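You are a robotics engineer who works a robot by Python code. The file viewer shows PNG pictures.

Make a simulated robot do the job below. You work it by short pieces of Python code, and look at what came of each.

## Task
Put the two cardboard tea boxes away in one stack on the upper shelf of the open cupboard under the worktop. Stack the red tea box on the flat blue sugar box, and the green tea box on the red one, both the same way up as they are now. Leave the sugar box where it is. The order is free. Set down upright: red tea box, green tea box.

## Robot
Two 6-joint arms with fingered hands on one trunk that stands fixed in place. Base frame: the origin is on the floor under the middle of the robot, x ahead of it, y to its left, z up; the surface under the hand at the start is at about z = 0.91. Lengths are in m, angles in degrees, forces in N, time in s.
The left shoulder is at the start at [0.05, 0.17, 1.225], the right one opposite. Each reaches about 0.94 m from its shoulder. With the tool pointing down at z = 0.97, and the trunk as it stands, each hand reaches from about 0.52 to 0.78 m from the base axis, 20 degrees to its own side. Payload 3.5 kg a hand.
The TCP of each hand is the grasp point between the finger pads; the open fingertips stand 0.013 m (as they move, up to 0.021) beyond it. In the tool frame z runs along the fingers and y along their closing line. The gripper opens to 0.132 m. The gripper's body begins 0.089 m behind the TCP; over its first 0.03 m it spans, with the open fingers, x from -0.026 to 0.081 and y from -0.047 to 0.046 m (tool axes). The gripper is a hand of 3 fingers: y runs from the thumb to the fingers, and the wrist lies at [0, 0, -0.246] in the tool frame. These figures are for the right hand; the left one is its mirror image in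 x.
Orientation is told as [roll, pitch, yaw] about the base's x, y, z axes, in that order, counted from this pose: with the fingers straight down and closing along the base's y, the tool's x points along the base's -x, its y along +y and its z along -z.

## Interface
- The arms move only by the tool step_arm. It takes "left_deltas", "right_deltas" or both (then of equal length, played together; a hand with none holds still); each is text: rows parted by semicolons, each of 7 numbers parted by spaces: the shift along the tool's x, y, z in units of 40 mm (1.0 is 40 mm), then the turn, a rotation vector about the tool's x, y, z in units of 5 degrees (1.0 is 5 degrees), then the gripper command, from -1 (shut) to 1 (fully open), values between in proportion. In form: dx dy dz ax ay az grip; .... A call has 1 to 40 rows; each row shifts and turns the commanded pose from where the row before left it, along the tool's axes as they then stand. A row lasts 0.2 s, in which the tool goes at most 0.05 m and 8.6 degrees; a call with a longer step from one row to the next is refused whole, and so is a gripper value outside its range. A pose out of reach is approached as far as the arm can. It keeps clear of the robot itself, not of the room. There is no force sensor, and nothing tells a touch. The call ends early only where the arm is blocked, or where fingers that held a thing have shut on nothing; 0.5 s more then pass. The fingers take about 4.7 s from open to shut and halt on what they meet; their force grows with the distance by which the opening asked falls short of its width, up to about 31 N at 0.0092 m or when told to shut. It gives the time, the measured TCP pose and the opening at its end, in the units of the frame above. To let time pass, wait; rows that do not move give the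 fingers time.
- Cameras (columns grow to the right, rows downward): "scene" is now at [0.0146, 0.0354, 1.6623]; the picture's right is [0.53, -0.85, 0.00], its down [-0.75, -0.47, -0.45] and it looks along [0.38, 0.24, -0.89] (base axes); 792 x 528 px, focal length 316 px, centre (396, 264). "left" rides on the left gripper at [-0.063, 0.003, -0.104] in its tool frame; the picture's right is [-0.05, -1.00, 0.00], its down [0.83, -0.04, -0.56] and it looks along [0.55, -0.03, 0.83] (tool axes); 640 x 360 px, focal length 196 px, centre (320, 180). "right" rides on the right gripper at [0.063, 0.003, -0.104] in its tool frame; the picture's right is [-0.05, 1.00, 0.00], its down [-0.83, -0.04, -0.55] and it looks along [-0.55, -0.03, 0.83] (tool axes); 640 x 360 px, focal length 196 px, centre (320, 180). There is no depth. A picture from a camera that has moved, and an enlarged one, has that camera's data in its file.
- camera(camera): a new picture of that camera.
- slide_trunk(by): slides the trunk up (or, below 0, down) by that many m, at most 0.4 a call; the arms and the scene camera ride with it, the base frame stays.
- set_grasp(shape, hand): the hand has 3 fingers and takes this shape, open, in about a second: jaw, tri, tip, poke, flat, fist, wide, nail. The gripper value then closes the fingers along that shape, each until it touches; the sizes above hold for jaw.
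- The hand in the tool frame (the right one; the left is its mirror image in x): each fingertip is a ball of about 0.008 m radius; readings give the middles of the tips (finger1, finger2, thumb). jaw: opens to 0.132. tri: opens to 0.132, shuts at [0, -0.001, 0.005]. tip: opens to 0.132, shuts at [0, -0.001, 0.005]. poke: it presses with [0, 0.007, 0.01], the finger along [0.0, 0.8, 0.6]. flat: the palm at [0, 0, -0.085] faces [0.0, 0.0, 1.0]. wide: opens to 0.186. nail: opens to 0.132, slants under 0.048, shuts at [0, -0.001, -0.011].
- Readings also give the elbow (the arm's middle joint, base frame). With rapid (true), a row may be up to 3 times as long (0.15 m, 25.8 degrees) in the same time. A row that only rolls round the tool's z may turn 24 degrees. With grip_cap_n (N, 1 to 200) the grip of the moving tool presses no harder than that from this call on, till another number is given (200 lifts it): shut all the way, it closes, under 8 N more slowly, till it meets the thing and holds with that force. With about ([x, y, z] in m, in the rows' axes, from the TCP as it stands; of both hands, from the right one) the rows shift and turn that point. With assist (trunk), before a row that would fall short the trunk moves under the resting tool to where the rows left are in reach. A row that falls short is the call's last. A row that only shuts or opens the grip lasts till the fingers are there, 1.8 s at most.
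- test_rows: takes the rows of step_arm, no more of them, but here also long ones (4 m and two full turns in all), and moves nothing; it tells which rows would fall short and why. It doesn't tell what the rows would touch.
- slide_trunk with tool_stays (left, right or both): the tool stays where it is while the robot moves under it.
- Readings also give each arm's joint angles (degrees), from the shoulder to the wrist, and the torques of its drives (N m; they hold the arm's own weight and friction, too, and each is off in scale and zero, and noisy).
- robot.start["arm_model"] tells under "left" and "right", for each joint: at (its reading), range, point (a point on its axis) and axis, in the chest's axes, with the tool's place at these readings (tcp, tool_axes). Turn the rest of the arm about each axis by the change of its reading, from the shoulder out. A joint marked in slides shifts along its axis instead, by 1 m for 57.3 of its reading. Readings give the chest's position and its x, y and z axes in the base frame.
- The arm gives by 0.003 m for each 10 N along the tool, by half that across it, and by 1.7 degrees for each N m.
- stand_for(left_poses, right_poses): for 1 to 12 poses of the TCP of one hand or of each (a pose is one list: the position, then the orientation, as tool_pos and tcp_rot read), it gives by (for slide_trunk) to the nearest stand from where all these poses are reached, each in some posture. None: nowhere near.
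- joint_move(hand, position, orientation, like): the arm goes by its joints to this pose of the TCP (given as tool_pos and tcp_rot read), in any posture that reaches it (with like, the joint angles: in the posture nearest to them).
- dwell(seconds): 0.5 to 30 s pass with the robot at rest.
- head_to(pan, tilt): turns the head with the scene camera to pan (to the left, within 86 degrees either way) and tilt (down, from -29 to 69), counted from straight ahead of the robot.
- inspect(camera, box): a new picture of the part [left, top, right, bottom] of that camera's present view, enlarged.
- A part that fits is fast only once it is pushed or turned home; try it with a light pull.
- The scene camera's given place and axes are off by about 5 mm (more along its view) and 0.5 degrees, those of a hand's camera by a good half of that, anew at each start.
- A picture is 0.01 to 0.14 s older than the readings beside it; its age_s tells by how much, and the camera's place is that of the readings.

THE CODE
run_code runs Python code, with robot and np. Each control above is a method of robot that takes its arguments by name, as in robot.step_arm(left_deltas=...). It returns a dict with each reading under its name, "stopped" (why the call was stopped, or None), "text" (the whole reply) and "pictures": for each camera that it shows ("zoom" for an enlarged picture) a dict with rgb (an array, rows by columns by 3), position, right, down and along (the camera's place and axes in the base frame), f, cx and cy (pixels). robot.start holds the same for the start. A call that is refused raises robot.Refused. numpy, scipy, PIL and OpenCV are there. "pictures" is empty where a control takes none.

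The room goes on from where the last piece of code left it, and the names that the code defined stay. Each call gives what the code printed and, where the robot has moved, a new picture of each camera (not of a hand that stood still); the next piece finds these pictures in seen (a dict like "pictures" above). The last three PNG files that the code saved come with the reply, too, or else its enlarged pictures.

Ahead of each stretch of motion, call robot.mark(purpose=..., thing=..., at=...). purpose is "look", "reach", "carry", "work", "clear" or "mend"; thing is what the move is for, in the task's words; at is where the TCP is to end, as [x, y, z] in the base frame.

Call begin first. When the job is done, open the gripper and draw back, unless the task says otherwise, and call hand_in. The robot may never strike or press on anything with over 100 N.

Request:
begin()

```text
The code runs in /workdir/runs/start0.
clock: 0.0
left_tool_pos: [0.3755, 0.4514, 1.1762]
left_tcp_rot: [0.0, 0.0, -0.1]
left_width: 0.1318
left_shape: jaw
left_fingertips: [[-0.0111, 0.0736, 0.0046], [0.0121, 0.0743, 0.0048], [0.0, -0.0748, 0.0038]]
left_joint angles: [40.7, 114.7, 0.0, 3.0, 0.0, -114.7, 49.3]
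left_joint torques: [0.04, 10.0, -0.26, 10.08, -0.01, 0.1, -0.01]
left_elbow: [0.3058, 0.3937, 1.3827]
right_tool_pos: [0.5467, 0.0308, 1.2191]
right_tcp_rot: [0.0, -0.1, 0.0]
right_width: 0.132
right_shape: jaw
right_fingertips: [[0.0117, 0.0739, 0.005], [-0.0114, 0.0747, 0.005], [0.0001, -0.075, 0.004]]
right_joint angles: [-22.0, 114.3, 0.0, 9.6, 0.0, -114.2, -68.0]
right_joint torques: [-0.38, 11.45, -0.92, 8.96, 0.05, 0.01, 0.21]
right_elbow: [0.4619, -0.0043, 1.4256]
trunk travel left (down, up): [-0.71, 0.0]
chest position: [-0.0002, 0.0006, 1.2243]
chest axes: [[1.0, 0.0, 0.0001], [0.0, 1.0, -0.0006], [-0.0001, 0.0006, 1.0]]
head pan, tilt: [32.2, 63.0]
at 0 s; pictures: scene, right, left
```

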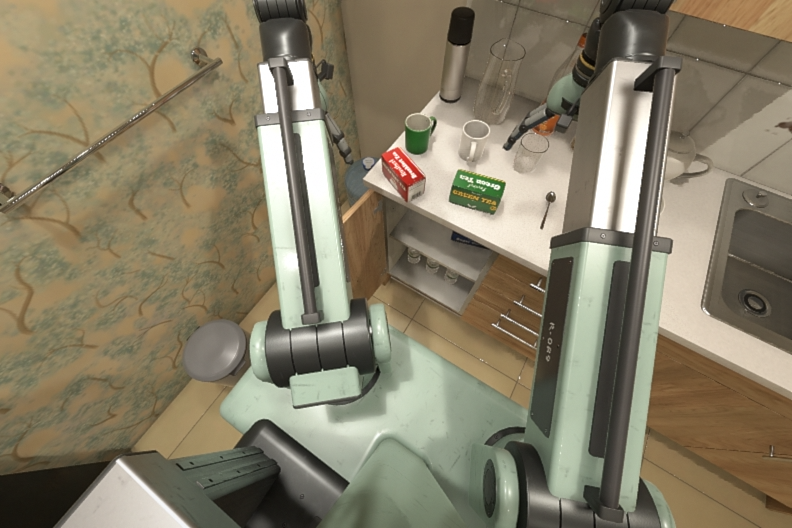

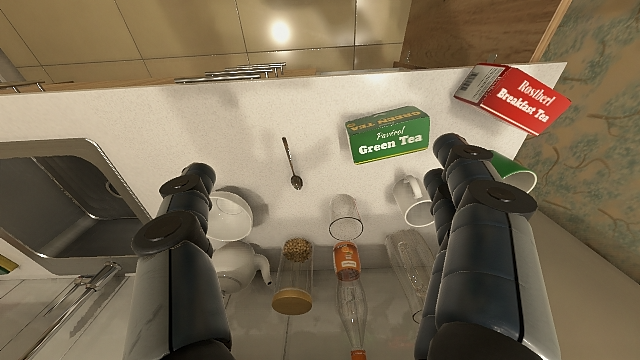

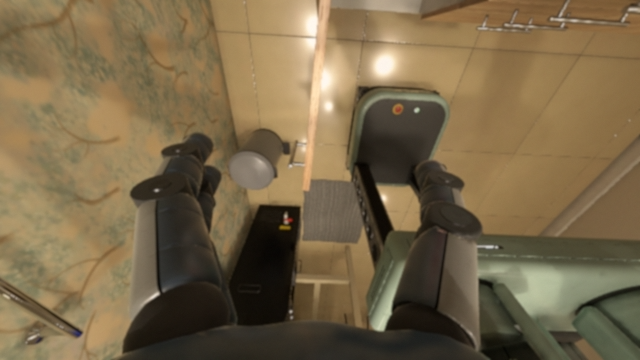

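```python
import json
from PIL import Image
s=robot.start
print(s.keys())
print(s['arm_model'])
for k,p in s['pictures'].items():
    print(k,{a:b for a,b in p.items() if a!='rgb'})
z1=robot.inspect(camera='scene',box=[340,100,540,233])
z2=robot.inspect(camera='scene',box=[330,180,530,313])
z3=robot.inspect(camera='right',box=[320,40,600,197])
print({a:b for a,b in z1['pictures']['zoom'].items() if a!='rgb'}, z1['pictures']['zoom']['rgb'].shape)
print(z1['text'])
```

```text
dict_keys(['stopped', 'text', 'clock', 'left_tool_pos', 'left_tcp_rot', 'left_width', 'left_shape', 'left_fingertips', 'left_joint angles', 'left_joint torques', 'left_elbow', 'right_tool_pos', 'right_tcp_rot', 'right_width', 'right_shape', 'right_fingertips', 'right_joint angles', 'right_joint torques', 'right_elbow', 'trunk travel left (down, up)', 'chest position', 'chest axes', 'head pan, tilt', 'pictures', 'arm_model'])
{'left': {'at': [40.69, 114.71, 0.01, 3.01, 0.0, -114.71, 49.31], 'range': [[-107.0, 107.0], [38.0, 138.0], [0.0, 0.0], [0.0, 16.0], [-164.0, 164.0], [-115.0, 115.0], [-172.0, 172.0]], 'point': [[0.0501, 0.1694, -0.1292], [0.0501, 0.1693, 0.0008], [0.2567, 0.3469, 0.1263], [0.3067, 0.3899, 0.1567], [0.3067, 0.3899, 0.1567], [0.3756, 0.4491, 0.1985], [0.3756, 0.4491, 0.1335]], 'axis': [[0.0001, -0.0006, 1.0], [0.6519, -0.7583, -0.0005], [0.0, 0.0, 0.0], [0.6888, 0.592, 0.4184], [-0.6888, -0.592, -0.4184], [0.652, -0.7583, -0.0005], [0.0, -0.0006, 1.0]], 'slides': [False, False, False, True, False, False, False], 'tcp': [0.3756, 0.4492, -0.0478], 'tool_axes': [[-1.0, 0.0, 0.0], [0.0, 1.0, 0.0006], [0.0, 0.0006, -1.0]]}, 'right': {'at': [-21.99, 114.27, 0.0, 9.56, -0.01, -114.22, -68.02], 'range': [[-107.0, 107.0], [38.0, 138.0], [0.0, 0.0], [0.0, 16.0], [-164.0, 164.0], [-115.0, 115.0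], [-172.0, 172.0]], 'point': [[0.0501, -0.1706, -0.1294], [0.0501, -0.1707, 0.0006], [0.3037, -0.0684, 0.1239], [0.4617, -0.0046, 0.2008], [0.4617, -0.0046, 0.2008], [0.5462, 0.0295, 0.2419], [0.5463, 0.0296, 0.1769]], 'axis': [[-0.0001, 0.0006, -1.0], [0.3744, -0.9273, -0.0005], [0.0, 0.0, 0.0], [0.8454, 0.3411, 0.4111], [0.8454, 0.3411, 0.4111], [0.3743, -0.9273, -0.0003], [0.0008, 0.0006, -1.0]], 'slides': [False, False, False, True, False, False, False], 'tcp': [0.5464, 0.0297, -0.0044], 'tool_axes': [[-1.0, -0.0001, -0.0008], [-0.0001, 1.0, 0.0006], [0.0008, 0.0006, -1.0]]}}
scene {'position': array([0.0146, 0.0354, 1.6623]), 'right': array([ 5.327e-01, -8.463e-01,  5.000e-04]), 'down': array([-0.7541, -0.475 , -0.4535]), 'along': array([ 0.3841,  0.2412, -0.8912]), 'f': 315.6, 'cx': 396.0, 'cy': 264.0, 'age_s': 0.027}
right {'position': array([0.483 , 0.0333, 1.3227]), 'right': array([5.260e-02, 9.987e-01, 1.000e-04]), 'down': array([ 0.8307, -0.0438,  0.555 ]), 'along': array([ 0.5543, -0.0292, -0.8318]), 'f': 196.2, 'cx': 320.0, 'cy': 180.0, 'age_s': 0.028}
left {'position': array([0.4381, 0.4554, 1.2808]), 'right': array([ 5.090e-02, -9.987e-01,  6.000e-04]), 'down': array([-0.8303, -0.042 ,  0.5558]), 'along': array([-0.555 , -0.0288, -0.8313]), 'f': 196.2, 'cx': 320.0, 'cy': 180.0, 'age_s': 0.049}
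{'position': array([0.0146, 0.0354, 1.6623]), 'right': array([ 5.327e-01, -8.463e-01,  5.000e-04]), 'down': array([-0.7541, -0.475 , -0.4535]), 'along': array([ 0.3841,  0.2412, -0.8912]), 'f': 1249.7, 'cx': 221.8, 'cy': 650.1, 'age_s': 0.027} (528, 792, 3)
3.96 times; it has an f, cx and cy of its own
at 0 s; pictures: 002_zoom.png, 003_zoom.png, 004_zoom.png
```

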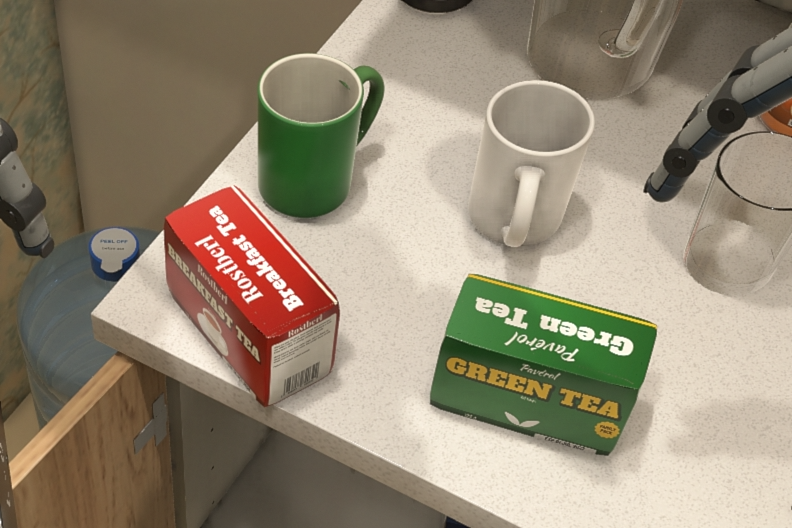

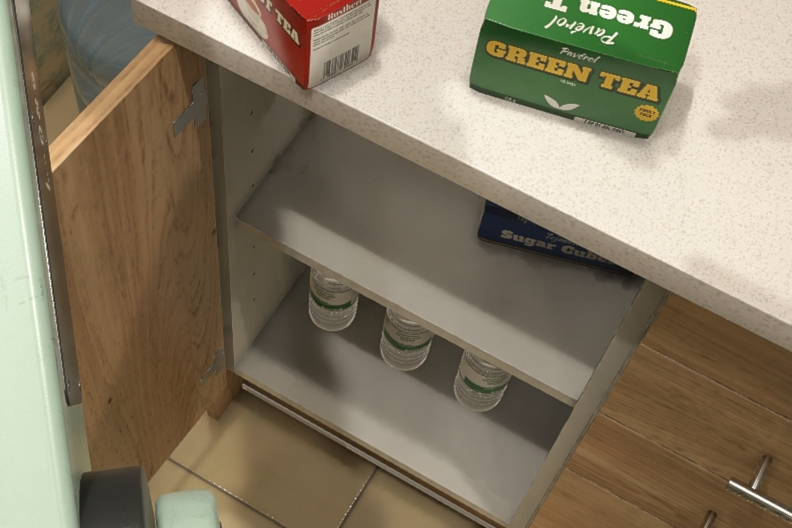

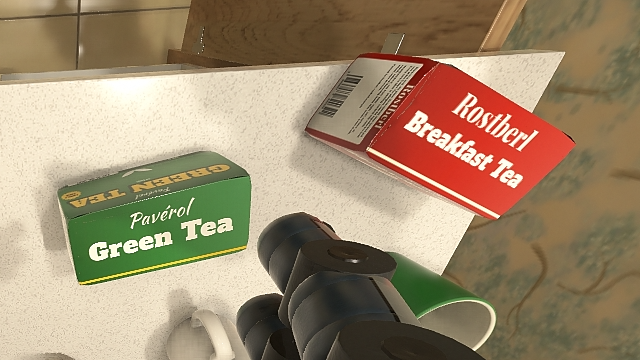

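```python
import cv2
def ray(p,u,v):
    d=np.array(p['along'])+np.array(p['right'])*(u-p['cx'])/p['f']+np.array(p['down'])*(v-p['cy'])/p['f']
    return np.array(p['position']),d/np.linalg.norm(d)
def onplane(p,u,v,val,ax=2):
    o,d=ray(p,u,v); return o+d*(val-o[ax])/d[ax]
def proj(p,X):
    r=np.array(X)-p['position']; z=r@p['along']
    return np.stack([p['cx']+p['f']*(r@p['right'])/z,p['cy']+p['f']*(r@p['down'])/z],-1)
def tri(*obs):
    A=np.zeros((3,3));b=np.zeros(3)
    rs=[ray(*o) for o in obs]
    for o,d in rs:
        M=np.eye(3)-np.outer(d,d);A+=M;b+=M@o
    X=np.linalg.solve(A,b)
    return X,[round(float(np.linalg.norm(np.cross(X-o,d))),4) for o,d in rs]
np.set_printoptions(precision=4,suppress=True,linewidth=160)
def zoom(cam,box): return robot.inspect(camera=cam,box=box)['pictures']['zoom']
Z1=z1['pictures']['zoom'];Z2=z2['pictures']['zoom'];Z3=z3['pictures']['zoom']
ZR=zoom('scene',[350,135,470,215]); ZG=zoom('scene',[420,150,540,230]); ZS=zoom('scene',[420,210,540,290])
```

```text
at 0 s; pictures: 005_zoom.png, 006_zoom.png, 007_zoom.png
```

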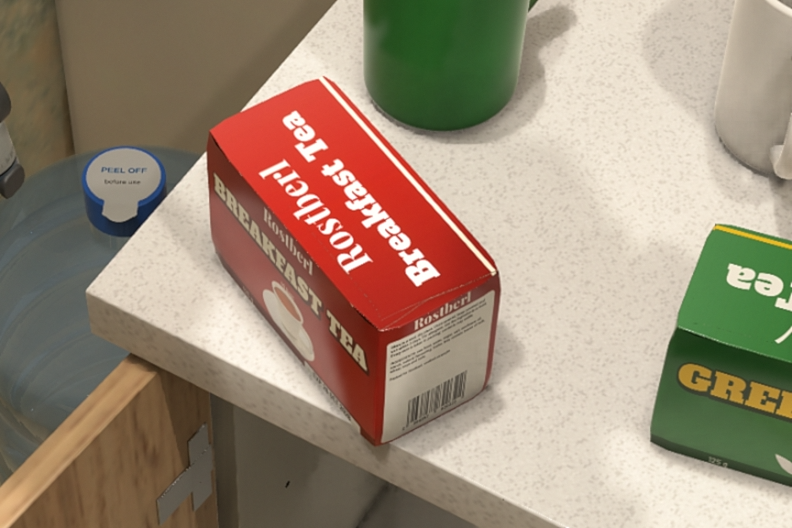

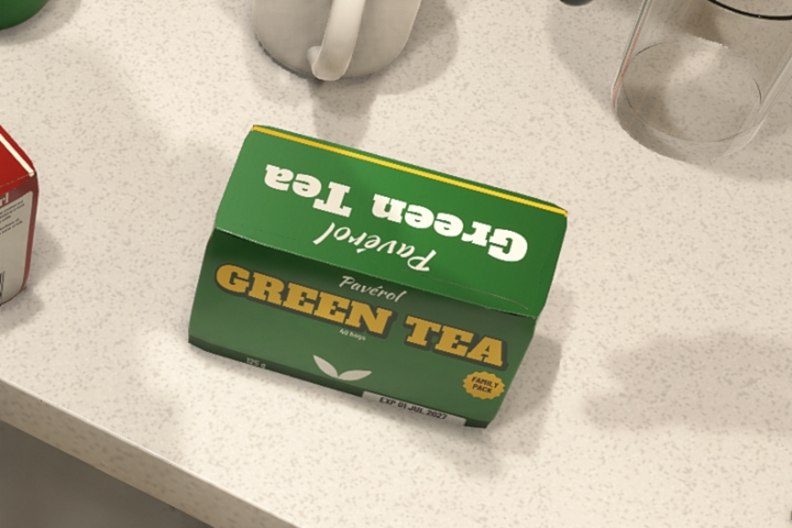

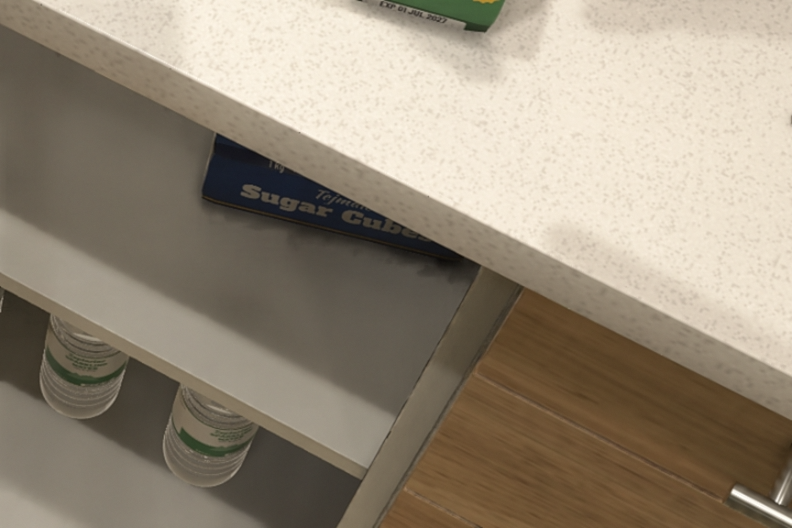

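```python
RR=zoom('right',[430,55,590,145]); RG=zoom('right',[325,98,453,170]); LL=zoom('left',[220,0,560,192])
```

```text
at 0 s; pictures: 008_zoom.png, 009_zoom.png, 010_zoom.png
```

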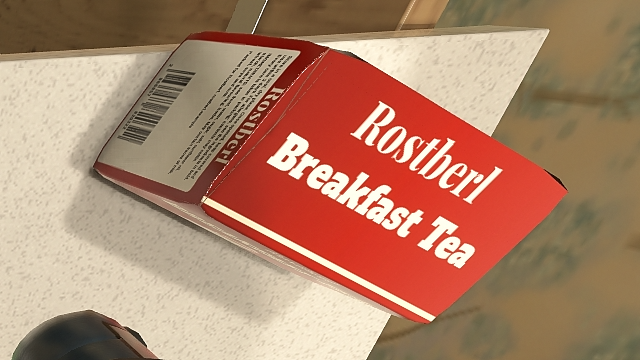

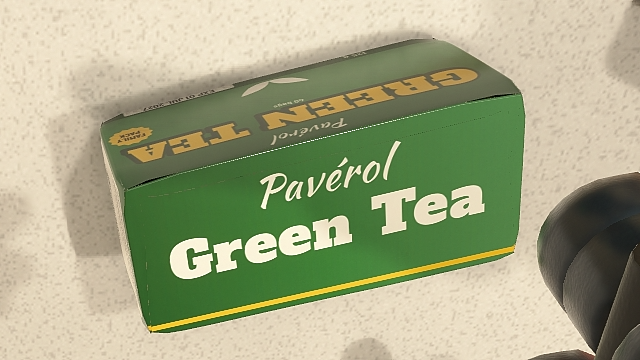

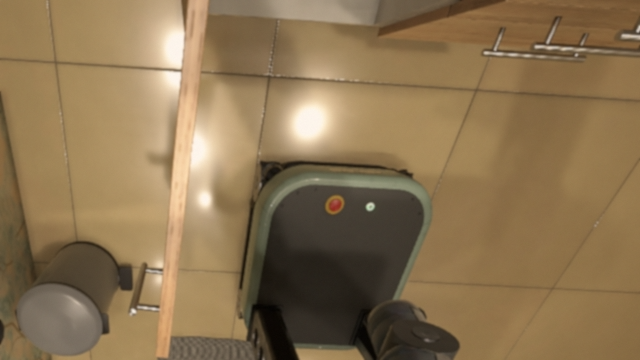

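```python
print('red top')
red={'nl':((209,130),(568,190)),'fl':((324,77),(431,322)),'fr':((498,273),(201,203)),'nr':((381,329),(329,48)),'bnr':((378,446),(190,33)),'bfr':((487,388),(94,168)),'corner':((87,291),(549,29))}
for k,(a,b) in red.items(): print(k,*tri((ZR,*a),(RR,*b)))
gr={'nl':((216,228),(523,95)),'fl':((254,124),(515,253)),'fr':((569,210),(149,333)),'nr':((537,318),(123,189)),'bnl':((189,343),(433,38)),'bnr':((487,428),(101,122))}
print('green')
for k,(a,b) in gr.items(): print(k,*tri((ZG,*a),(RG,*b)))
print('edge')
for uv in [(87,291),(480,523)]: print(onplane(ZR,*uv,0.91))
for uv in [(45,0),(792,385)]: print(onplane(ZS,*uv,0.91))
P=s['pictures']
for uv in [(0,96),(300,77),(566,62)]: print(onplane(P['right'],*uv,0.91))
```

```text
red top
nl [0.5778 0.4378 0.992 ] [0.0034, 0.0034]
fl [0.6317 0.4124 0.9927] [0.0029, 0.0029]
fr [0.574  0.29   0.9938] [0.0027, 0.0027]
nr [0.5209 0.3148 0.9947] [0.0033, 0.0033]
bnr [0.5196 0.3124 0.9216] [0.0031, 0.0031]
bfr [0.5744 0.2885 0.9206] [0.0027, 0.0027]
corner [0.5273 0.4756 0.9162] [0.0031, 0.0031]
green
nl [0.5872 0.212  0.9955] [0.0027, 0.0027]
fl [0.6456 0.2245 0.9951] [0.0033, 0.0033]
fr [0.6649 0.0913 1.0052] [0.0031, 0.0031]
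nr [0.6088 0.0802 1.0034] [0.003, 0.003]
bnl [0.5857 0.2109 0.9223] [0.0032, 0.0032]
bnr [0.6082 0.08   0.931 ] [0.0026, 0.0026]
edge
[0.5345 0.4824 0.91  ]
[0.5177 0.2597 0.91  ]
[0.5372 0.2572 0.91  ]
[ 0.5318 -0.0916  0.91  ]
[ 0.5265 -0.5992  0.91  ]
[ 0.5245 -0.0064  0.91  ]
[0.5257 0.4757 0.91  ]
at 0 s; pictures: none, as the robot has not moved
```

```python
ZC=zoom('scene',[420,262,552,350]); LC=zoom('left',[390,0,550,90]); ZD=zoom('scene',[335,170,467,258])
```

```text
at 0 s; pictures: 011_zoom.png, 012_zoom.png, 013_zoom.png
```

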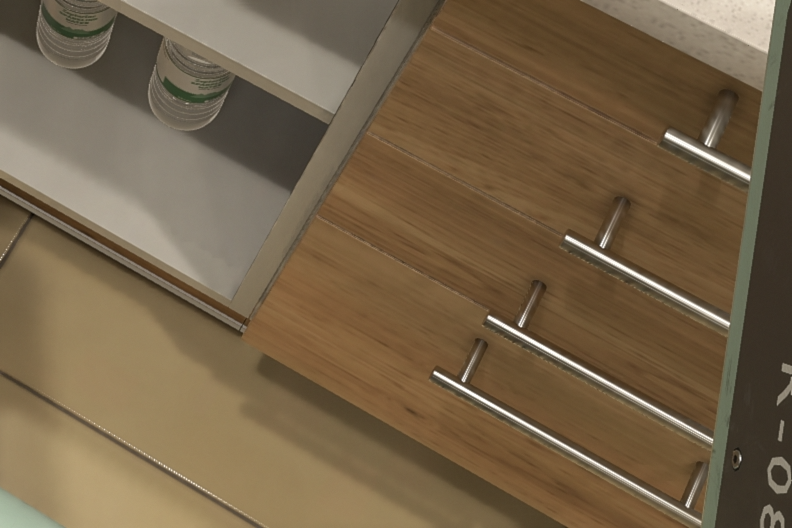

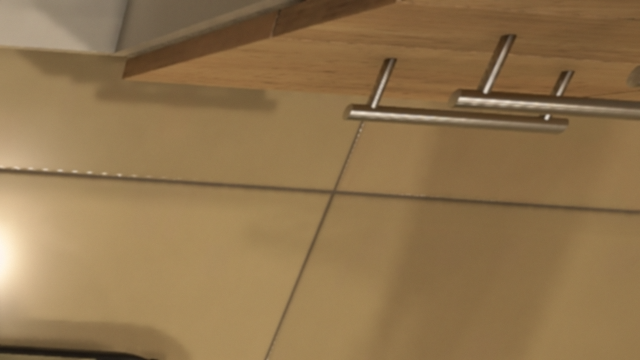

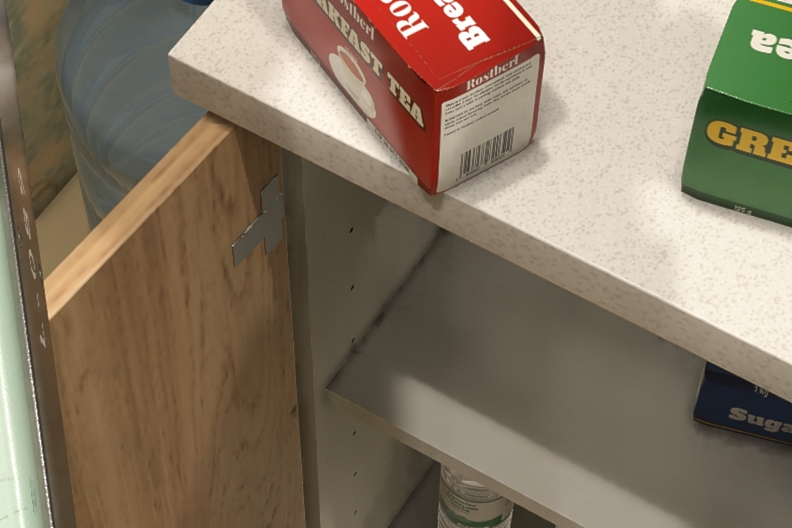

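```python
print('drawer corner',*tri((ZC,243,337),(LC,124,79)))
print('handle',*tri((ZC,434,375),(LC,347,112)))
print('handle2',*tri((ZC,488,320),(LC,455,98)))
print('post',*tri((ZC,481,343),(LC,390,59)),*tri((ZC,540,285),(LC,509,36)))
print('gap',*tri((ZC,318,216),(LC,273,37)))
for xf in (0.565,0.575,0.585):
    print('xf',xf)
    print(' right inner',onplane(ZC,231,303,xf,0),onplane(ZC,397,0,xf,0),onplane(ZS,480,268,xf,0))
    print(' left inner',onplane(ZD,303,160,xf,0),onplane(ZD,321,525,xf,0),onplane(Z2,235,372,xf,0))
    yl=onplane(ZD,315,390,xf,0)[1]
    c=onplane(ZD,327,388,yl,1); print(' shelf left corner',c)
    zs=c[2]
    print(' shelf edge',onplane(ZS,366,469,zs),'shelf wall',onplane(ZD,442,232,zs))
    a=onplane(ZS,202,198,zs);b=onplane(ZS,462,261,zs);print(' sugar',a,b,np.degrees(np.arctan2(*(a-b)[1::-1])))
print('worktop lower edge',onplane(ZD,171,92,0.5345,0))
print('door top',onplane(ZD,236,124,0.875),onplane(ZD,50,320,0.875),onplane(LL,168,358,0.875),onplane(P['left'],309,190,0.875),onplane(P['left'],330,0,0.875))
```

```text
drawer corner [0.5689 0.0167 0.1775] [0.0031, 0.0031]
handle [ 0.5312 -0.1027  0.3982] [0.0034, 0.0034]
handle2 [ 0.5309 -0.1032  0.5212] [0.0032, 0.0032]
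post [ 0.5683 -0.1206  0.4002] [0.0033, 0.0033] [ 0.568  -0.1212  0.5233] [0.0037, 0.0037]
gap [0.5685 0.0156 0.4536] [0.0028, 0.0028]
xf 0.565
 right inner [0.565  0.0363 0.2472] [0.565  0.0379 0.7588] [0.565  0.0373 0.8341]
 left inner [0.565  0.4224 0.833 ] [0.565 0.421 0.408] [0.565  0.4202 0.2367]
 shelf left corner [0.5792 0.4211 0.5808]
 shelf edge [0.5786 0.0383 0.5808] shelf wall [0.7311 0.4225 0.5808]
 sugar [0.6883 0.2006 0.5808] [0.732  0.0489 0.5808] 106.07391064287735
xf 0.575
 right inner [0.575  0.0363 0.2215] [0.575  0.0379 0.7424] [0.575  0.0373 0.8191]
 left inner [0.575  0.4294 0.8179] [0.575  0.428  0.3852] [0.575  0.4272 0.2108]
 shelf left corner [0.5894 0.4281 0.5612]
 shelf edge [0.5888 0.0383 0.5612] shelf wall [0.7441 0.4295 0.5612]
 sugar [0.7005 0.2036 0.5612] [0.7451 0.0492 0.5612] 106.0739106428773
xf 0.585
 right inner [0.585  0.0363 0.1958] [0.585  0.0379 0.726 ] [0.585  0.0373 0.804 ]
 left inner [0.585  0.4364 0.8029] [0.585  0.435  0.3624] [0.585  0.4342 0.1849]
 shelf left corner [0.5997 0.4351 0.5415]
 shelf edge [0.5991 0.0384 0.5415] shelf wall [0.7571 0.4366 0.5415]
 sugar [0.7128 0.2066 0.5415] [0.7581 0.0494 0.5415] 106.07391064287738
worktop lower edge [0.5345 0.4845 0.8801]
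door top [0.5383 0.4458 0.875 ] [0.3855 0.4548 0.875 ] [0.1318 0.4682 0.875 ] [0.1348 0.4681 0.875 ] [0.5014 0.4429 0.875 ]
at 0 s; pictures: none, as the robot has not moved
```

```python
ZF=zoom('scene',[485,50,635,150+10]); ZL=zoom('scene',[270,50,420,170]); RF=robot.camera(camera='right')['pictures']['right']
Image.fromarray(ZF['rgb']).save('a.png');Image.fromarray(ZL['rgb']).save('b.png');Image.fromarray(RF['rgb']).resize((1280,720),Image.LANCZOS).save('c.png')
```

```text
at 0 s; pictures: a.png, b.png, c.png
```

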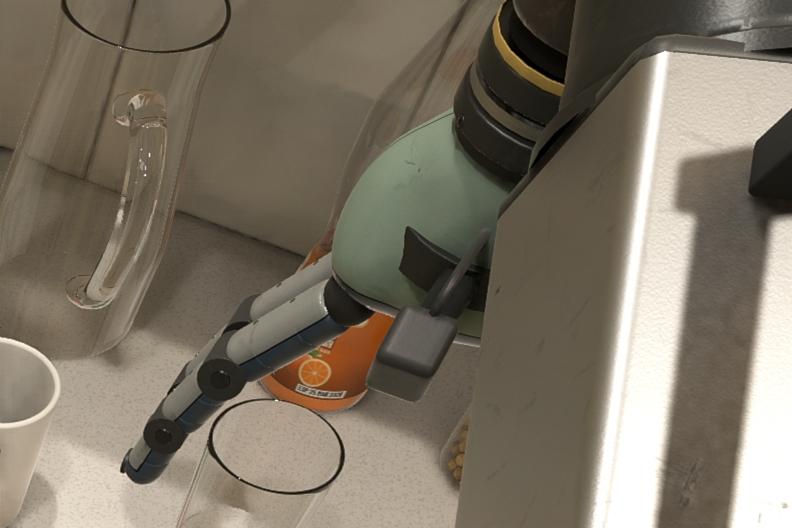

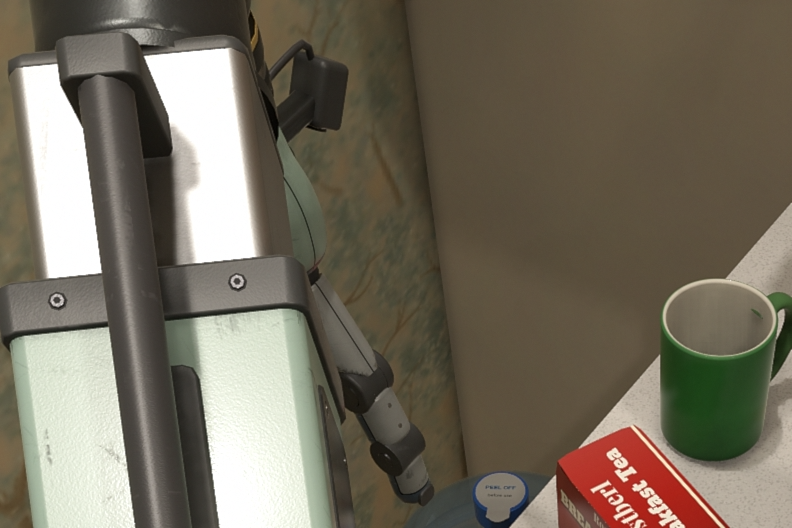

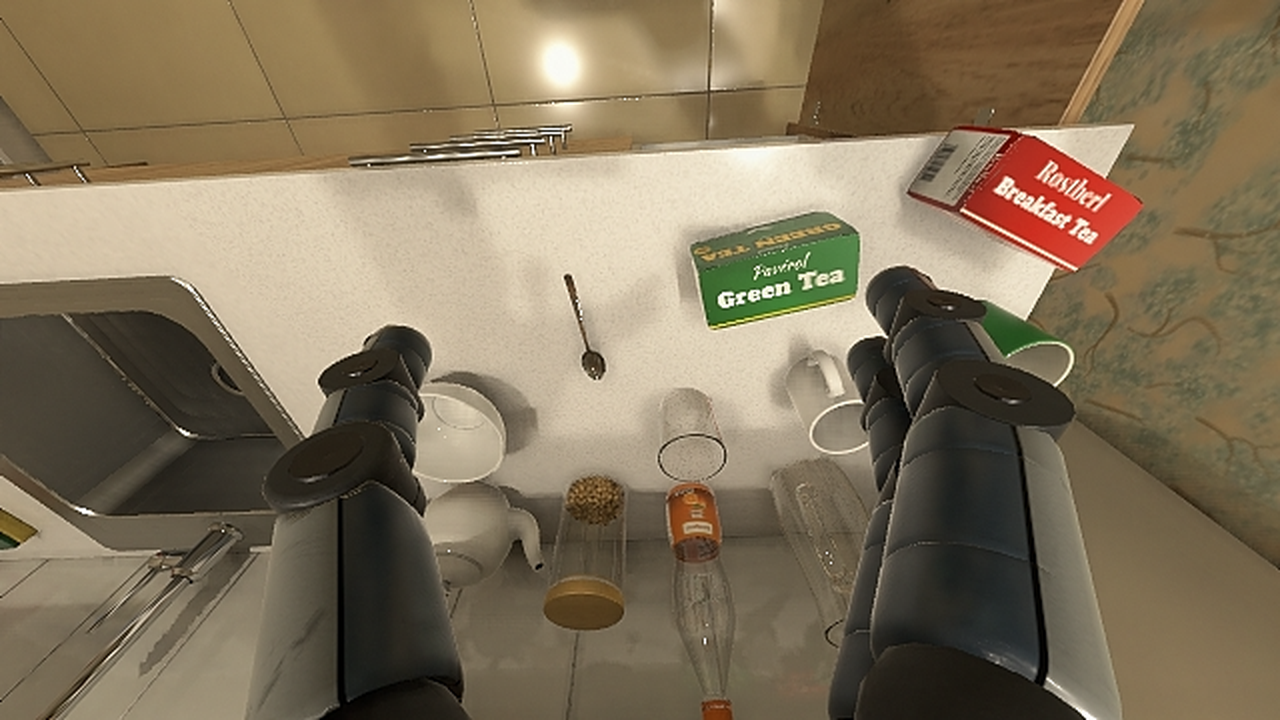

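```python
from scipy.spatial.transform import Rotation as Rot, Slerp
R0=np.diag([-1.,1,-1])
def rpy2R(r): return Rot.from_euler('xyz',r,degrees=True).as_matrix()@R0
def R2rpy(R): return Rot.from_matrix(R@R0.T).as_euler('xyz',degrees=True)
Rr=rpy2R(s['right_tcp_rot']);pr=np.array(s['right_tool_pos'])
for n,a,b in [('dip',(163,437),(940/2,303/2)),('pip',(219,379),(1003/2,390/2)),('tip',(142,465),(897/2,297/2))]:
    X,e=tri((ZF,*a),(RF,*b));print(n,Rr.T@(X-pr),e)
    xx=0.012 if n=='tip' else 0.022
    print('  plane',Rr.T@(onplane(RF,*b,pr[0]-xx,0)-pr),Rr.T@(onplane(ZF,*a,pr[0]-xx,0)-pr))
print('mcp',Rr.T@(onplane(ZF,348,298,pr[0]-0.022,0)-pr))
for b in [(355/2,367/2),(325/2,460/2)]: print('thumb',Rr.T@(onplane(RF,*b,pr[0]-0.011,0)-pr))
```

```text
dip [ 0.0188  0.0722 -0.0207] [0.0022, 0.0022]
  plane [ 0.022   0.0677 -0.0233] [ 0.022   0.0728 -0.0258]
pip [ 0.0185  0.0619 -0.0528] [0.0017, 0.0017]
  plane [ 0.0219  0.0583 -0.0543] [ 0.0219  0.0619 -0.0574]
tip [0.01   0.0769 0.0019] [0.0019, 0.0019]
  plane [0.012  0.0742 0.0009] [ 0.012   0.0777 -0.0018]
mcp [ 0.0218  0.0334 -0.1025]
thumb [ 0.011  -0.0725 -0.022 ]
thumb [ 0.0109 -0.0588 -0.0533]
at 0 s; pictures: none, as the robot has not moved
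```

```python
from scipy.optimize import least_squares
def corr(p,c):
    # c: 3 shift (camera axes), 3 rotvec (camera axes)
    B=np.stack([p['right'],p['down'],p['along']],1)
    U,_,Vt=np.linalg.svd(B);B=U@Vt
    B2=B@Rot.from_rotvec(c[3:]).as_matrix()
    q=dict(p);q['position']=np.array(p['position'])+B@c[:3];q['right'],q['down'],q['along']=B2.T
    return q
RT1=zoom('right',[400,110,507,200]); RT2=zoom('right',[150,140,257,200]); RH=zoom('right',[165,40,325,130])
Image.fromarray(RT1['rgb']).save('a.png');Image.fromarray(RT2['rgb']).save('b.png');Image.fromarray(RH['rgb']).save('c.png')
for t in s['right_fingertips']:
    X=pr+Rr@np.array(t);print(proj(RT1,X),proj(RT2,X),proj(ZF,X))
Rl=rpy2R(s['left_tcp_rot']);pl=np.array(s['left_tool_pos'])
for t in s['left_fingertips']:
    X=pl+Rl@np.array(t);print(proj(ZL,X))
```

```text
[282.1217 144.5772] [1758.6749   37.2957] [145.6894 481.1126]
[245.5859 273.7661] [1704.0411  230.4781] [166.1132 445.8222]
[-671.5441  258.4692] [332.6121 207.6039] [518.5325 610.4829]
[190.2409 363.7181]
[158.7688 391.2416]
[415.9253 493.9708]
at 0 s; pictures: a.png, b.png, c.png
```

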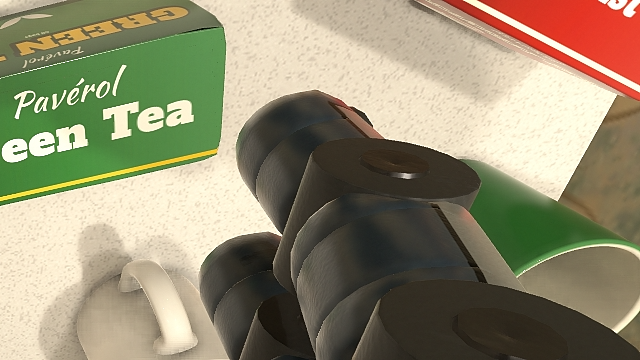

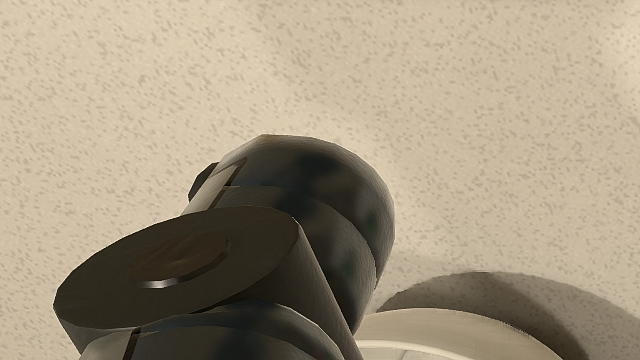

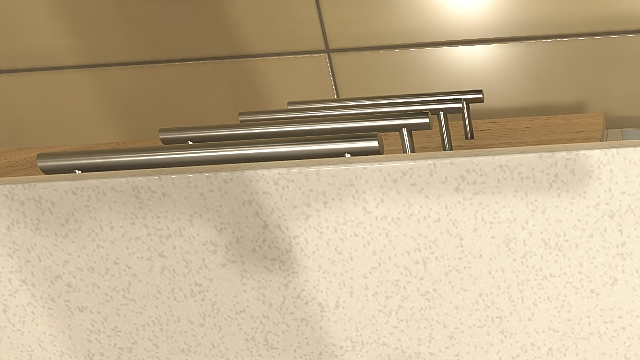

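```python
obs=[]  # (name, cam, pic, u, v, sigma px)
for k,(a,b) in red.items(): obs+= [('r'+k,0,ZR,*a,3),('r'+k,1,RR,*b,3)]
for k,(a,b) in gr.items(): obs+= [('g'+k,0,ZG,*a,3),('g'+k,1,RG,*b,3)]
obs+=[('dc',0,ZC,243,337,2),('dc',2,LC,124,79,2),('dc',1,RH,604,114,2),
('h1',0,ZC,434,375,2),('h1',2,LC,347,112,2),('h1',1,RH,483,96,2),
('h2',0,ZC,488,320,2),('h2',2,LC,455,98,2),('h2',1,RH,461,107,2),
('h3',0,ZC,564,238,2),('h3',1,RH,430,120,2),('h4',0,ZC,665,136,2),('h4',1,RH,381,143,2),
('p1',0,ZC,481,343,2),('p1',2,LC,390,59,2),('p1',1,RH,470,139,2),('p2',0,ZC,540,285,2),('p2',2,LC,509,36,2),
('gap',0,ZC,318,216,2),('gap',2,LC,273,37,2),('tile',2,LC,333,191,2),('tile',1,RH,328,51,2)]
fixed=[(pr+Rr@np.array(s['right_fingertips'][0]),0,ZF,141,466,6),(pl+Rl@np.array(s['left_fingertips'][2]),0,ZL,417,487,6),
(pr+Rr@np.array(s['right_fingertips'][0]),1,RT1,299,152,15),(pr+Rr@np.array(s['right_fingertips'][2]),1,RT2,310,218,15)]
names=sorted({o[0] for o in obs})
X0=np.array([tri(*[(o[2],o[3],o[4]) for o in obs if o[0]==n])[0] for n in names])
sg=np.array([[.003,.003,.006,.005,.005,.005],[.002,.002,.003,.003,.003,.003],[.002,.002,.003,.003,.003,.003]])
def res(x):
    C=x[:18].reshape(3,6);X=dict(zip(names,x[20:].reshape(-1,3)));zt=x[18];xd=x[19]
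    r=list((C/sg).ravel())
    for n,c,p,u,v,sd in obs: r+=list((proj(corr(p,C[c]),X[n])-[u,v])/sd)
    for Xf,c,p,u,v,sd in fixed: r+=list((proj(corr(p,C[c]),Xf)-[u,v])/sd)
    r.append((zt-0.91)/0.004); r.append(X['tile'][2]/0.001)
    for n in ['rbnr','rbfr','rcorner','gbnl','gbnr']: r.append((X[n][2]-zt)/0.0015)
    for n in ['dc','p1','p2','gap']: r.append((X[n][0]-xd)/0.001)
    for n in ['h2','h3','h4']: r+=list((X[n][:2]-X['h1'][:2])/0.0005)
    for b in 'rg':
        for n in ['fl','fr','nr']: r.append((X[b+n][2]-X[b+'nl'][2])/0.0015)
    # worktop edge along y
    xe=X['rcorner'][0]
    for p,c,uv in [(ZS,0,(45,0)),(ZS,0,(792,385)),(RH,1,(0,183)),(RH,1,(640,147))]:
        r.append((onplane(corr(p,C[c]),*uv,zt)[0]-xe)/0.002)
    return np.array(r)
sol=least_squares(res,np.r_[np.zeros(18),0.91,0.56,X0.ravel()],x_scale=0.01)
C=sol.x[:18].reshape(3,6);X=dict(zip(names,sol.x[20:].reshape(-1,3)))
print(C,sol.x[18:20],np.sqrt(np.mean(sol.fun**2)))
for n in names: print(n,X[n])
cs=lambda p:corr(p,C[0])
for xf in sol.x[19]+np.array([0.015,0.02,0.025]):
    print('xf',xf,' right inner',onplane(cs(ZC),231,303,xf,0),onplane(cs(ZS),480,268,xf,0))
    yl=onplane(cs(ZD),315,390,xf,0)[1]
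    c=onplane(cs(ZD),327,388,yl,1); zs=c[2]
    a=onplane(cs(ZS),202,198,zs);b=onplane(cs(ZS),462,261,zs);print(' shelf',c,' sugar',a,b,onplane(cs(ZS),215,140,a[0],0))
```

```text
[[ 0.0008  0.0024 -0.0008 -0.0047 -0.0015  0.0018]
 [ 0.0002 -0.0006  0.0024 -0.0015  0.002  -0.    ]
 [ 0.0001  0.     -0.0008 -0.0013  0.0007  0.0002]] [0.9114 0.5669] 0.3466418156405043
dc [0.5671 0.011  0.1619]
gap [0.567  0.0105 0.4429]
gbnl [0.588  0.2125 0.9114]
gbnr [0.6153 0.0803 0.9117]
gfl [0.6471 0.2251 0.9879]
gfr [0.674 0.092 0.988]
gnl [0.5884 0.2128 0.9879]
gnr [0.6149 0.0803 0.988 ]
h1 [ 0.5291 -0.1081  0.3879]
h2 [ 0.5291 -0.1083  0.513 ]
h3 [ 0.5291 -0.108   0.6597]
h4 [ 0.5292 -0.108   0.8062]
p1 [ 0.5668 -0.1269  0.3888]
p2 [ 0.5667 -0.1272  0.5136]
rbfr [0.5756 0.2904 0.9115]
rbnr [0.5204 0.315  0.9119]
rcorner [0.5267 0.4764 0.911 ]
rfl [0.6313 0.4127 0.988 ]
rfr [0.5742 0.2906 0.9877]
rnl [0.5773 0.4377 0.9878]
rnr [0.5211 0.316  0.988 ]
tile [ 0.4832 -0.3767 -0.    ]
xf 0.5819100526932088  right inner [0.5819 0.0327 0.1764] [0.5819 0.0341 0.7961]
 shelf [0.5966 0.4345 0.5299]  sugar [0.7101 0.2043 0.5299] [0.7555 0.0459 0.5299] [0.7101 0.2067 0.5956]
xf 0.5869100526932088  right inner [0.5869 0.0327 0.1634] [0.5869 0.0341 0.7885]
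 shelf [0.6018 0.438  0.52  ]  sugar [0.7162 0.2058 0.52  ] [0.762 0.046 0.52 ] [0.7162 0.2082 0.5862]
xf 0.5919100526932088  right inner [0.5919 0.0327 0.1503] [0.5919 0.0341 0.7809]
 shelf [0.6069 0.4415 0.51  ]  sugar [0.7223 0.2073 0.51  ] [0.7685 0.0462 0.51  ] [0.7223 0.2098 0.5768]
at 0 s; pictures: none, as the robot has not moved
```

```python
cr=lambda p:corr(p,C[1])
print('green mug rim',tri((cs(Z1),311,89),(cr(RF),510,183)), 'base',onplane(cs(Z1),305,183,0.911))
print('white mug rim',tri((cs(Z1),540,117),(cr(RF),422,213)))
print('glass rim',tri((cs(P['scene']),535,143),(cr(RF),346,228)))
print('bowl',onplane(cr(RF),224,205,0.915),onplane(cr(RF),228,216,0.97),onplane(cr(RF),222,191,0.97))
print('spoon',onplane(cr(RF),284,137,0.912),onplane(cr(RF),298,190,0.912))
def Rtool(hand,az,t):
    a,t=np.radians([az,t])
    z=np.array([np.cos(t)*np.cos(a),np.cos(t)*np.sin(a),-np.sin(t)]);up=np.array([np.sin(t)*np.cos(a),np.sin(t)*np.sin(a),np.cos(t)])
    x=up if hand=='right' else -up
    return np.stack([x,np.cross(z,x),z],1)
AM=s['arm_model']
def fk(hand,q,chest):
    m=AM[hand];p=np.array(m['tcp']);R=np.array(m['tool_axes']).T
    for i in range(6,-1,-1):
        ax=np.array(m['axis'][i]);d=np.radians(q[i]-m['at'][i])
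        if not ax.any(): continue
        if m['slides'][i]: p=p+ax*d
        else:
            Q=Rot.from_rotvec(ax/np.linalg.norm(ax)*d).as_matrix();o=np.array(m['point'][i]);p=o+Q@(p-o);R=Q@R
    return p+chest,R
def ik(hand,p,R,q0,chest):
    def f(q):
        a,B=fk(hand,q,chest);return np.r_[(a-p)*10,Rot.from_matrix(B@R.T).as_rotvec(),q[2]*0.01]
    return least_squares(f,q0).x
st=dict(s)
def upd(r):
    st.update({k:v for k,v in r.items() if k not in('pictures',)});return r
def cur(hand): return np.array(st[hand+'_tool_pos']),rpy2R(st[hand+'_tcp_rot'])
g_of=lambda w:2*w/0.132-1
def rows_of(p,R,path):
    out=[]
    for p2,R2,g in path:
        d=R.T@(p2-p);w=Rot.from_matrix(R.T@R2).as_rotvec(degrees=True)
        assert np.linalg.norm(d)<0.0495 and np.linalg.norm(w)<8.55,(np.linalg.norm(d),np.linalg.norm(w))
        out.append(' '.join('%.4f'%v for v in [*(d/0.04),*(w/5),g]));p,R=p2,R2
    return '; '.join(out)
def check(hand,path,q=None,chest=None,every=1):
    q=np.array(st[hand+'_joint angles']) if q is None else q
    chest=np.array(st['chest position']) if chest is None else chest
    rg=np.array(AM[hand]['range'])
    for i,(p,R,g) in enumerate(path):
        q=ik(hand,p,R,q,chest);bad=((q<rg[:,0]-1e-2)|(q>rg[:,1]+1e-2)).any()
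        if i%every==0 or bad or i==len(path)-1: print(i,np.round(p,3),'wrist',np.round(p-0.246*R[:,2],3),np.round(q,1),'LIMIT' if bad else '')
    return q
def ease(n,a=0.25):
    # trapezoid speed profile
    t=np.linspace(0,1,400);v=np.minimum(1,np.minimum(t/a,(1-t)/a))+0.08;c=np.cumsum(v);c=(c-c[0])/(c[-1]-c[0])
    return np.interp(np.arange(1,n+1)/n,t,c)
def bez(Ps,u):
    Ps=[np.array(a,float) for a in Ps]
    while len(Ps)>1: Ps=[(1-u)*a+u*b for a,b in zip(Ps[:-1],Ps[1:])]
    return Ps[0]
def slerp(Ra,Rb,u): return Ra@Rot.from_rotvec(u*Rot.from_matrix(Ra.T@Rb).as_rotvec()).as_matrix()
box={}
for b in 'rg':
    c=np.mean([X[b+k] for k in('nl','fl','fr','nr')],0);d=(X[b+'nl']+X[b+'fl']-X[b+'nr']-X[b+'fr'])/2;w=(X[b+'fl']+X[b+'fr']-X[b+'nl']-X[b+'nr'])/2
    box[b]=(c,np.degrees(np.arctan2(d[1],d[0])));print(b,box[b],np.linalg.norm(d),np.linalg.norm(w))
dirv=lambda az:np.array([np.cos(np.radians(az)),np.sin(np.radians(az)),0])
TILT=18
def grasp(b,hand):
    c,az=box[b];p=c-0.022*dirv(az);p[2]=0.911+0.043
    return p,Rtool(hand,az,TILT)
pg,Rg=grasp('g','right');pre=pg-0.06*dirv(box['g'][1])+[0,0,0.04]
p0,R0r=cur('right')
pathA=[(bez([p0,pre+[0,-0.03,0.07],pre],u),slerp(R0r,Rg,u),1+(g_of(0.1)-1)*u) for u in ease(18)]
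qA=check('right',pathA)
print(robot.test_rows(right_deltas=rows_of(p0,R0r,pathA))['text'])
```

```text
green mug rim (array([0.7301, 0.4051, 1.0008]), [0.0049, 0.0049]) base [0.7354 0.4072 0.911 ]
white mug rim (array([0.8015, 0.2466, 0.9989]), [0.0019, 0.0019])
glass rim (array([0.821 , 0.0762, 1.0157]), [0.0015, 0.0015])
bowl [ 0.8228 -0.2444  0.915 ] [ 0.8121 -0.2083  0.97  ] [ 0.7361 -0.1978  0.97  ]
spoon [ 0.6399 -0.0526  0.912 ] [ 0.7851 -0.0385  0.912 ]
r (array([0.576 , 0.3642, 0.9879]), np.float64(65.07657911046108)) 0.13437597990095956 0.0592173901524854
g (array([0.6311, 0.1525, 0.988 ]), np.float64(101.37882103999596)) 0.13542799991560386 0.060118936100761765
0 [0.549 0.031 1.215] wrist [0.552 0.028 1.461] [ -21.6  113.6   -0.     9.7    0.9 -114.   -67.2] 
1 [0.555 0.032 1.206] wrist [0.565 0.023 1.452] [ -20.6  112.5    0.    10.     3.  -113.9  -65.5] 
2 [0.563 0.033 1.194] wrist [0.583 0.014 1.438] [ -19.1  110.7    0.    10.5    6.1 -113.7  -62.9] 
3 [0.573 0.034 1.177] wrist [0.606 0.002 1.418] [ -17.2  108.4   -0.    11.1   10.4 -113.3  -59.5] 
4 [0.585 0.036 1.157] wrist [ 0.632 -0.014  1.393] [ -15.   105.6   -0.    11.8   15.5 -112.7  -55.4] 
5 [0.596 0.039 1.138] wrist [ 0.656 -0.03   1.366] [ -13.   102.8    0.    12.5   20.7 -112.1  -51.3] 
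6 [0.606 0.041 1.119] wrist [ 0.676 -0.047  1.338] [ -11.1  100.1   -0.    13.    25.9 -111.2  -47.3] 
7 [0.615 0.044 1.102] wrist [ 0.692 -0.064  1.309] [  -9.4   97.3   -0.    13.5   31.1 -110.2  -43.3] 
8 [0.622 0.047 1.085] wrist [ 0.705 -0.08   1.278] [  -7.8   94.6    0.    14.    36.2 -109.1  -39.4] 
9 [0.629 0.05  1.069] wrist [ 0.714 -0.096  1.248] [  -6.3   92.    -0.    14.3   41.2 -107.7  -35.6] 
10 [0.635 0.053 1.054] wrist [ 0.72  -0.11   1.217] [  -5.1   89.3    0.    14.5   46.2 -106.1  -31.9] 
11 [0.639 0.057 1.04 ] wrist [ 0.721 -0.124  1.186] [  -3.9   86.7    0.    14.6   51.1 -104.4  -28.3] 
12 [0.643 0.06  1.027] wrist [ 0.719 -0.135  1.155] [  -3.    84.1    0.    14.6   56.  -102.4  -24.9] 
13 [0.645 0.064 1.015] wrist [ 0.714 -0.145  1.126] [  -2.2   81.5   -0.    14.4   60.7 -100.2  -21.8] 
14 [0.647 0.067 1.006] wrist [ 0.707 -0.151  1.102] [ -1.7  79.5   0.   14.2  64.5 -98.3 -19.4] 
15 [0.647 0.07  1.   ] wrist [ 0.701 -0.154  1.086] [ -1.3  77.9   0.   14.1  67.3 -96.8 -17.6] 
16 [0.647 0.071 0.996] wrist [ 0.696 -0.156  1.075] [ -1.2  76.9   0.   13.9  69.2 -95.8 -16.6] 
17 [0.647 0.072 0.994] wrist [ 0.693 -0.157  1.07 ] [ -1.1  76.5  -0.   13.9  70.  -95.3 -16.1] 
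every row is in reach
right fingertips at the last pose, as now bent (base frame): [[0.718, 0.095, 1.004], [0.719, 0.088, 0.982], [0.573, 0.061, 0.994]]
at 0 s; pictures: scene
```

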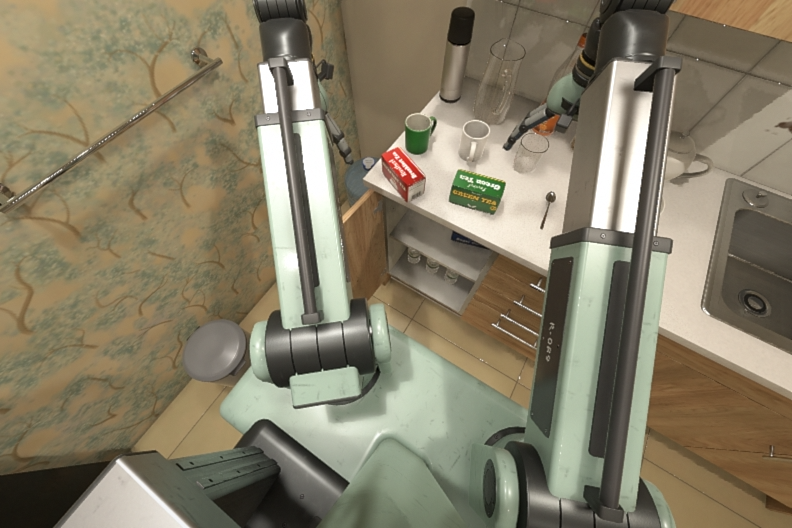

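```python
def go(hand,path,**kw):
    p,R=cur(hand)
    r=upd(robot.step_arm(**{hand+'_deltas':rows_of(p,R,path)},**kw))
    p,R=cur(hand)
    print('stopped',r['stopped'],'| pos',p,'err',p-path[-1][0],'rot err',np.round(Rot.from_matrix(R@path[-1][1].T).as_rotvec(degrees=True),2),'| width',r[hand+'_width'],'| q',r[hand+'_joint angles'],'| tips',r[hand+'_fingertips'],'chest',r['chest position'])
    return r
robot.mark(purpose='reach',thing='green tea box',at=[float(v) for v in pg])
r=go('right',pathA)
```

```text
stopped None | pos [0.6466 0.0709 0.9954] err [-0.0007 -0.0013  0.0014] rot err [-0.04  0.21  0.09] | width 0.1001 | q [-1.1, 76.6, 0.0, 13.8, 69.9, -95.5, -15.8] | tips [[0.0125, 0.0581, 0.0046], [-0.0118, 0.0578, 0.0048], [-0.0001, -0.0595, 0.0032]] chest [-0.0, 0.0004, 1.2243]
at 5 s; pictures: scene, right
```

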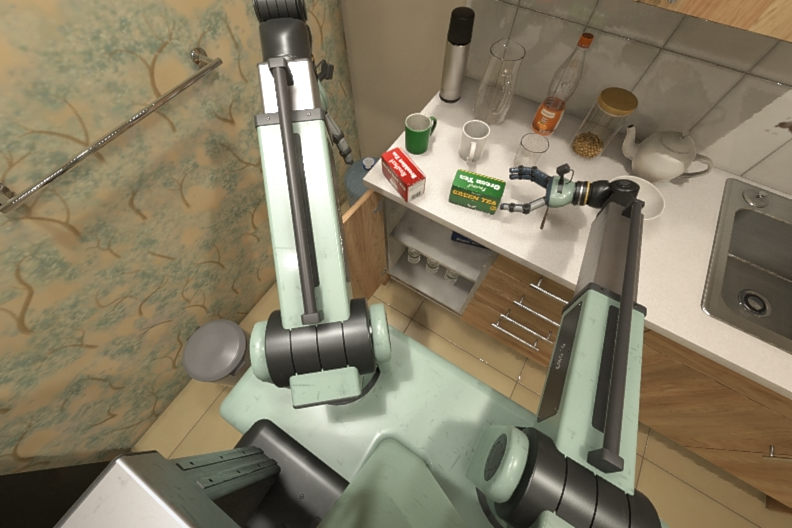

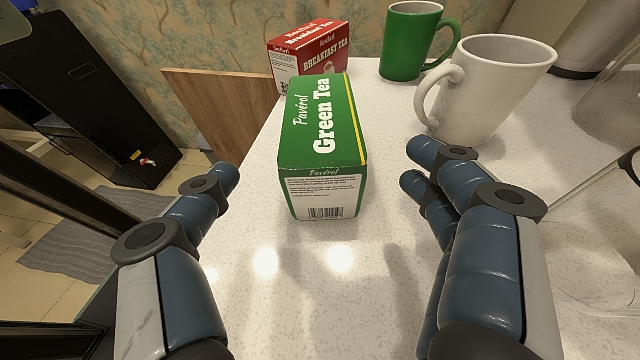

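```python
def corners(c,az,L,W,z0,z1):
    u=dirv(az);v=dirv(az+90);c=np.array([c[0],c[1],0])
    return np.array([c+a*L/2*u+b*W/2*v+[0,0,z] for z in(z0,z1) for a,b in[(-1,-1),(1,-1),(1,1),(-1,1)]])
EDG=[(0,1),(1,2),(2,3),(3,0),(4,5),(5,6),(6,7),(7,4),(0,4),(1,5),(2,6),(3,7)]
def draw(p,boxes,fn,k=2,gain=1):
    im=cv2.resize(np.ascontiguousarray(p['rgb']).astype(np.uint8),None,fx=k,fy=k,interpolation=cv2.INTER_CUBIC)
    if gain!=1: im=(255*(im/255.)**(1/gain)).astype(np.uint8)
    for B,col in zip(boxes,[(0,255,255),(255,0,255),(255,255,0),(255,128,0)]):
        uv=(proj(p,B)*k).round().astype(int)
        for a,b in EDG: cv2.line(im,tuple(map(int,uv[a])),tuple(map(int,uv[b])),col,1,cv2.LINE_AA)
    Image.fromarray(im).save(fn)
Bg=corners(*box['g'],0.1354,0.060,0.911,0.988);Br=corners(*box['r'],0.1344,0.0595,0.911,0.988)
RA=zoom('right',[130,10,520,230]); draw(cr(RA),[Bg,Br],'a.png')
ZW=zoom('scene',[490,130,660,243]); draw(cs(ZW),[],'b.png',1)
for uv in [(277,167),(367,166),(346,72),(290,76)]: print(onplane(cr(seen['right']),*uv,0.988))
for uv in [(294,220),(358,217)]: print(onplane(cr(seen['right']),*uv,0.911))
print(Bg)
```

```text
[0.617  0.0773 0.988 ]
[0.6763 0.0862 0.988 ]
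[0.649  0.2215 0.988 ]
[0.5891 0.2081 0.988 ]
[0.6167 0.0764 0.911 ]
[0.6779 0.0893 0.911 ]
[[0.6739 0.0921 0.911 ]
 [0.6471 0.2248 0.911 ]
 [0.5883 0.213  0.911 ]
 [0.615  0.0803 0.911 ]
 [0.6739 0.0921 0.988 ]
 [0.6471 0.2248 0.988 ]
 [0.5883 0.213  0.988 ]
 [0.615  0.0803 0.988 ]]
at 5 s; pictures: a.png, b.png
```

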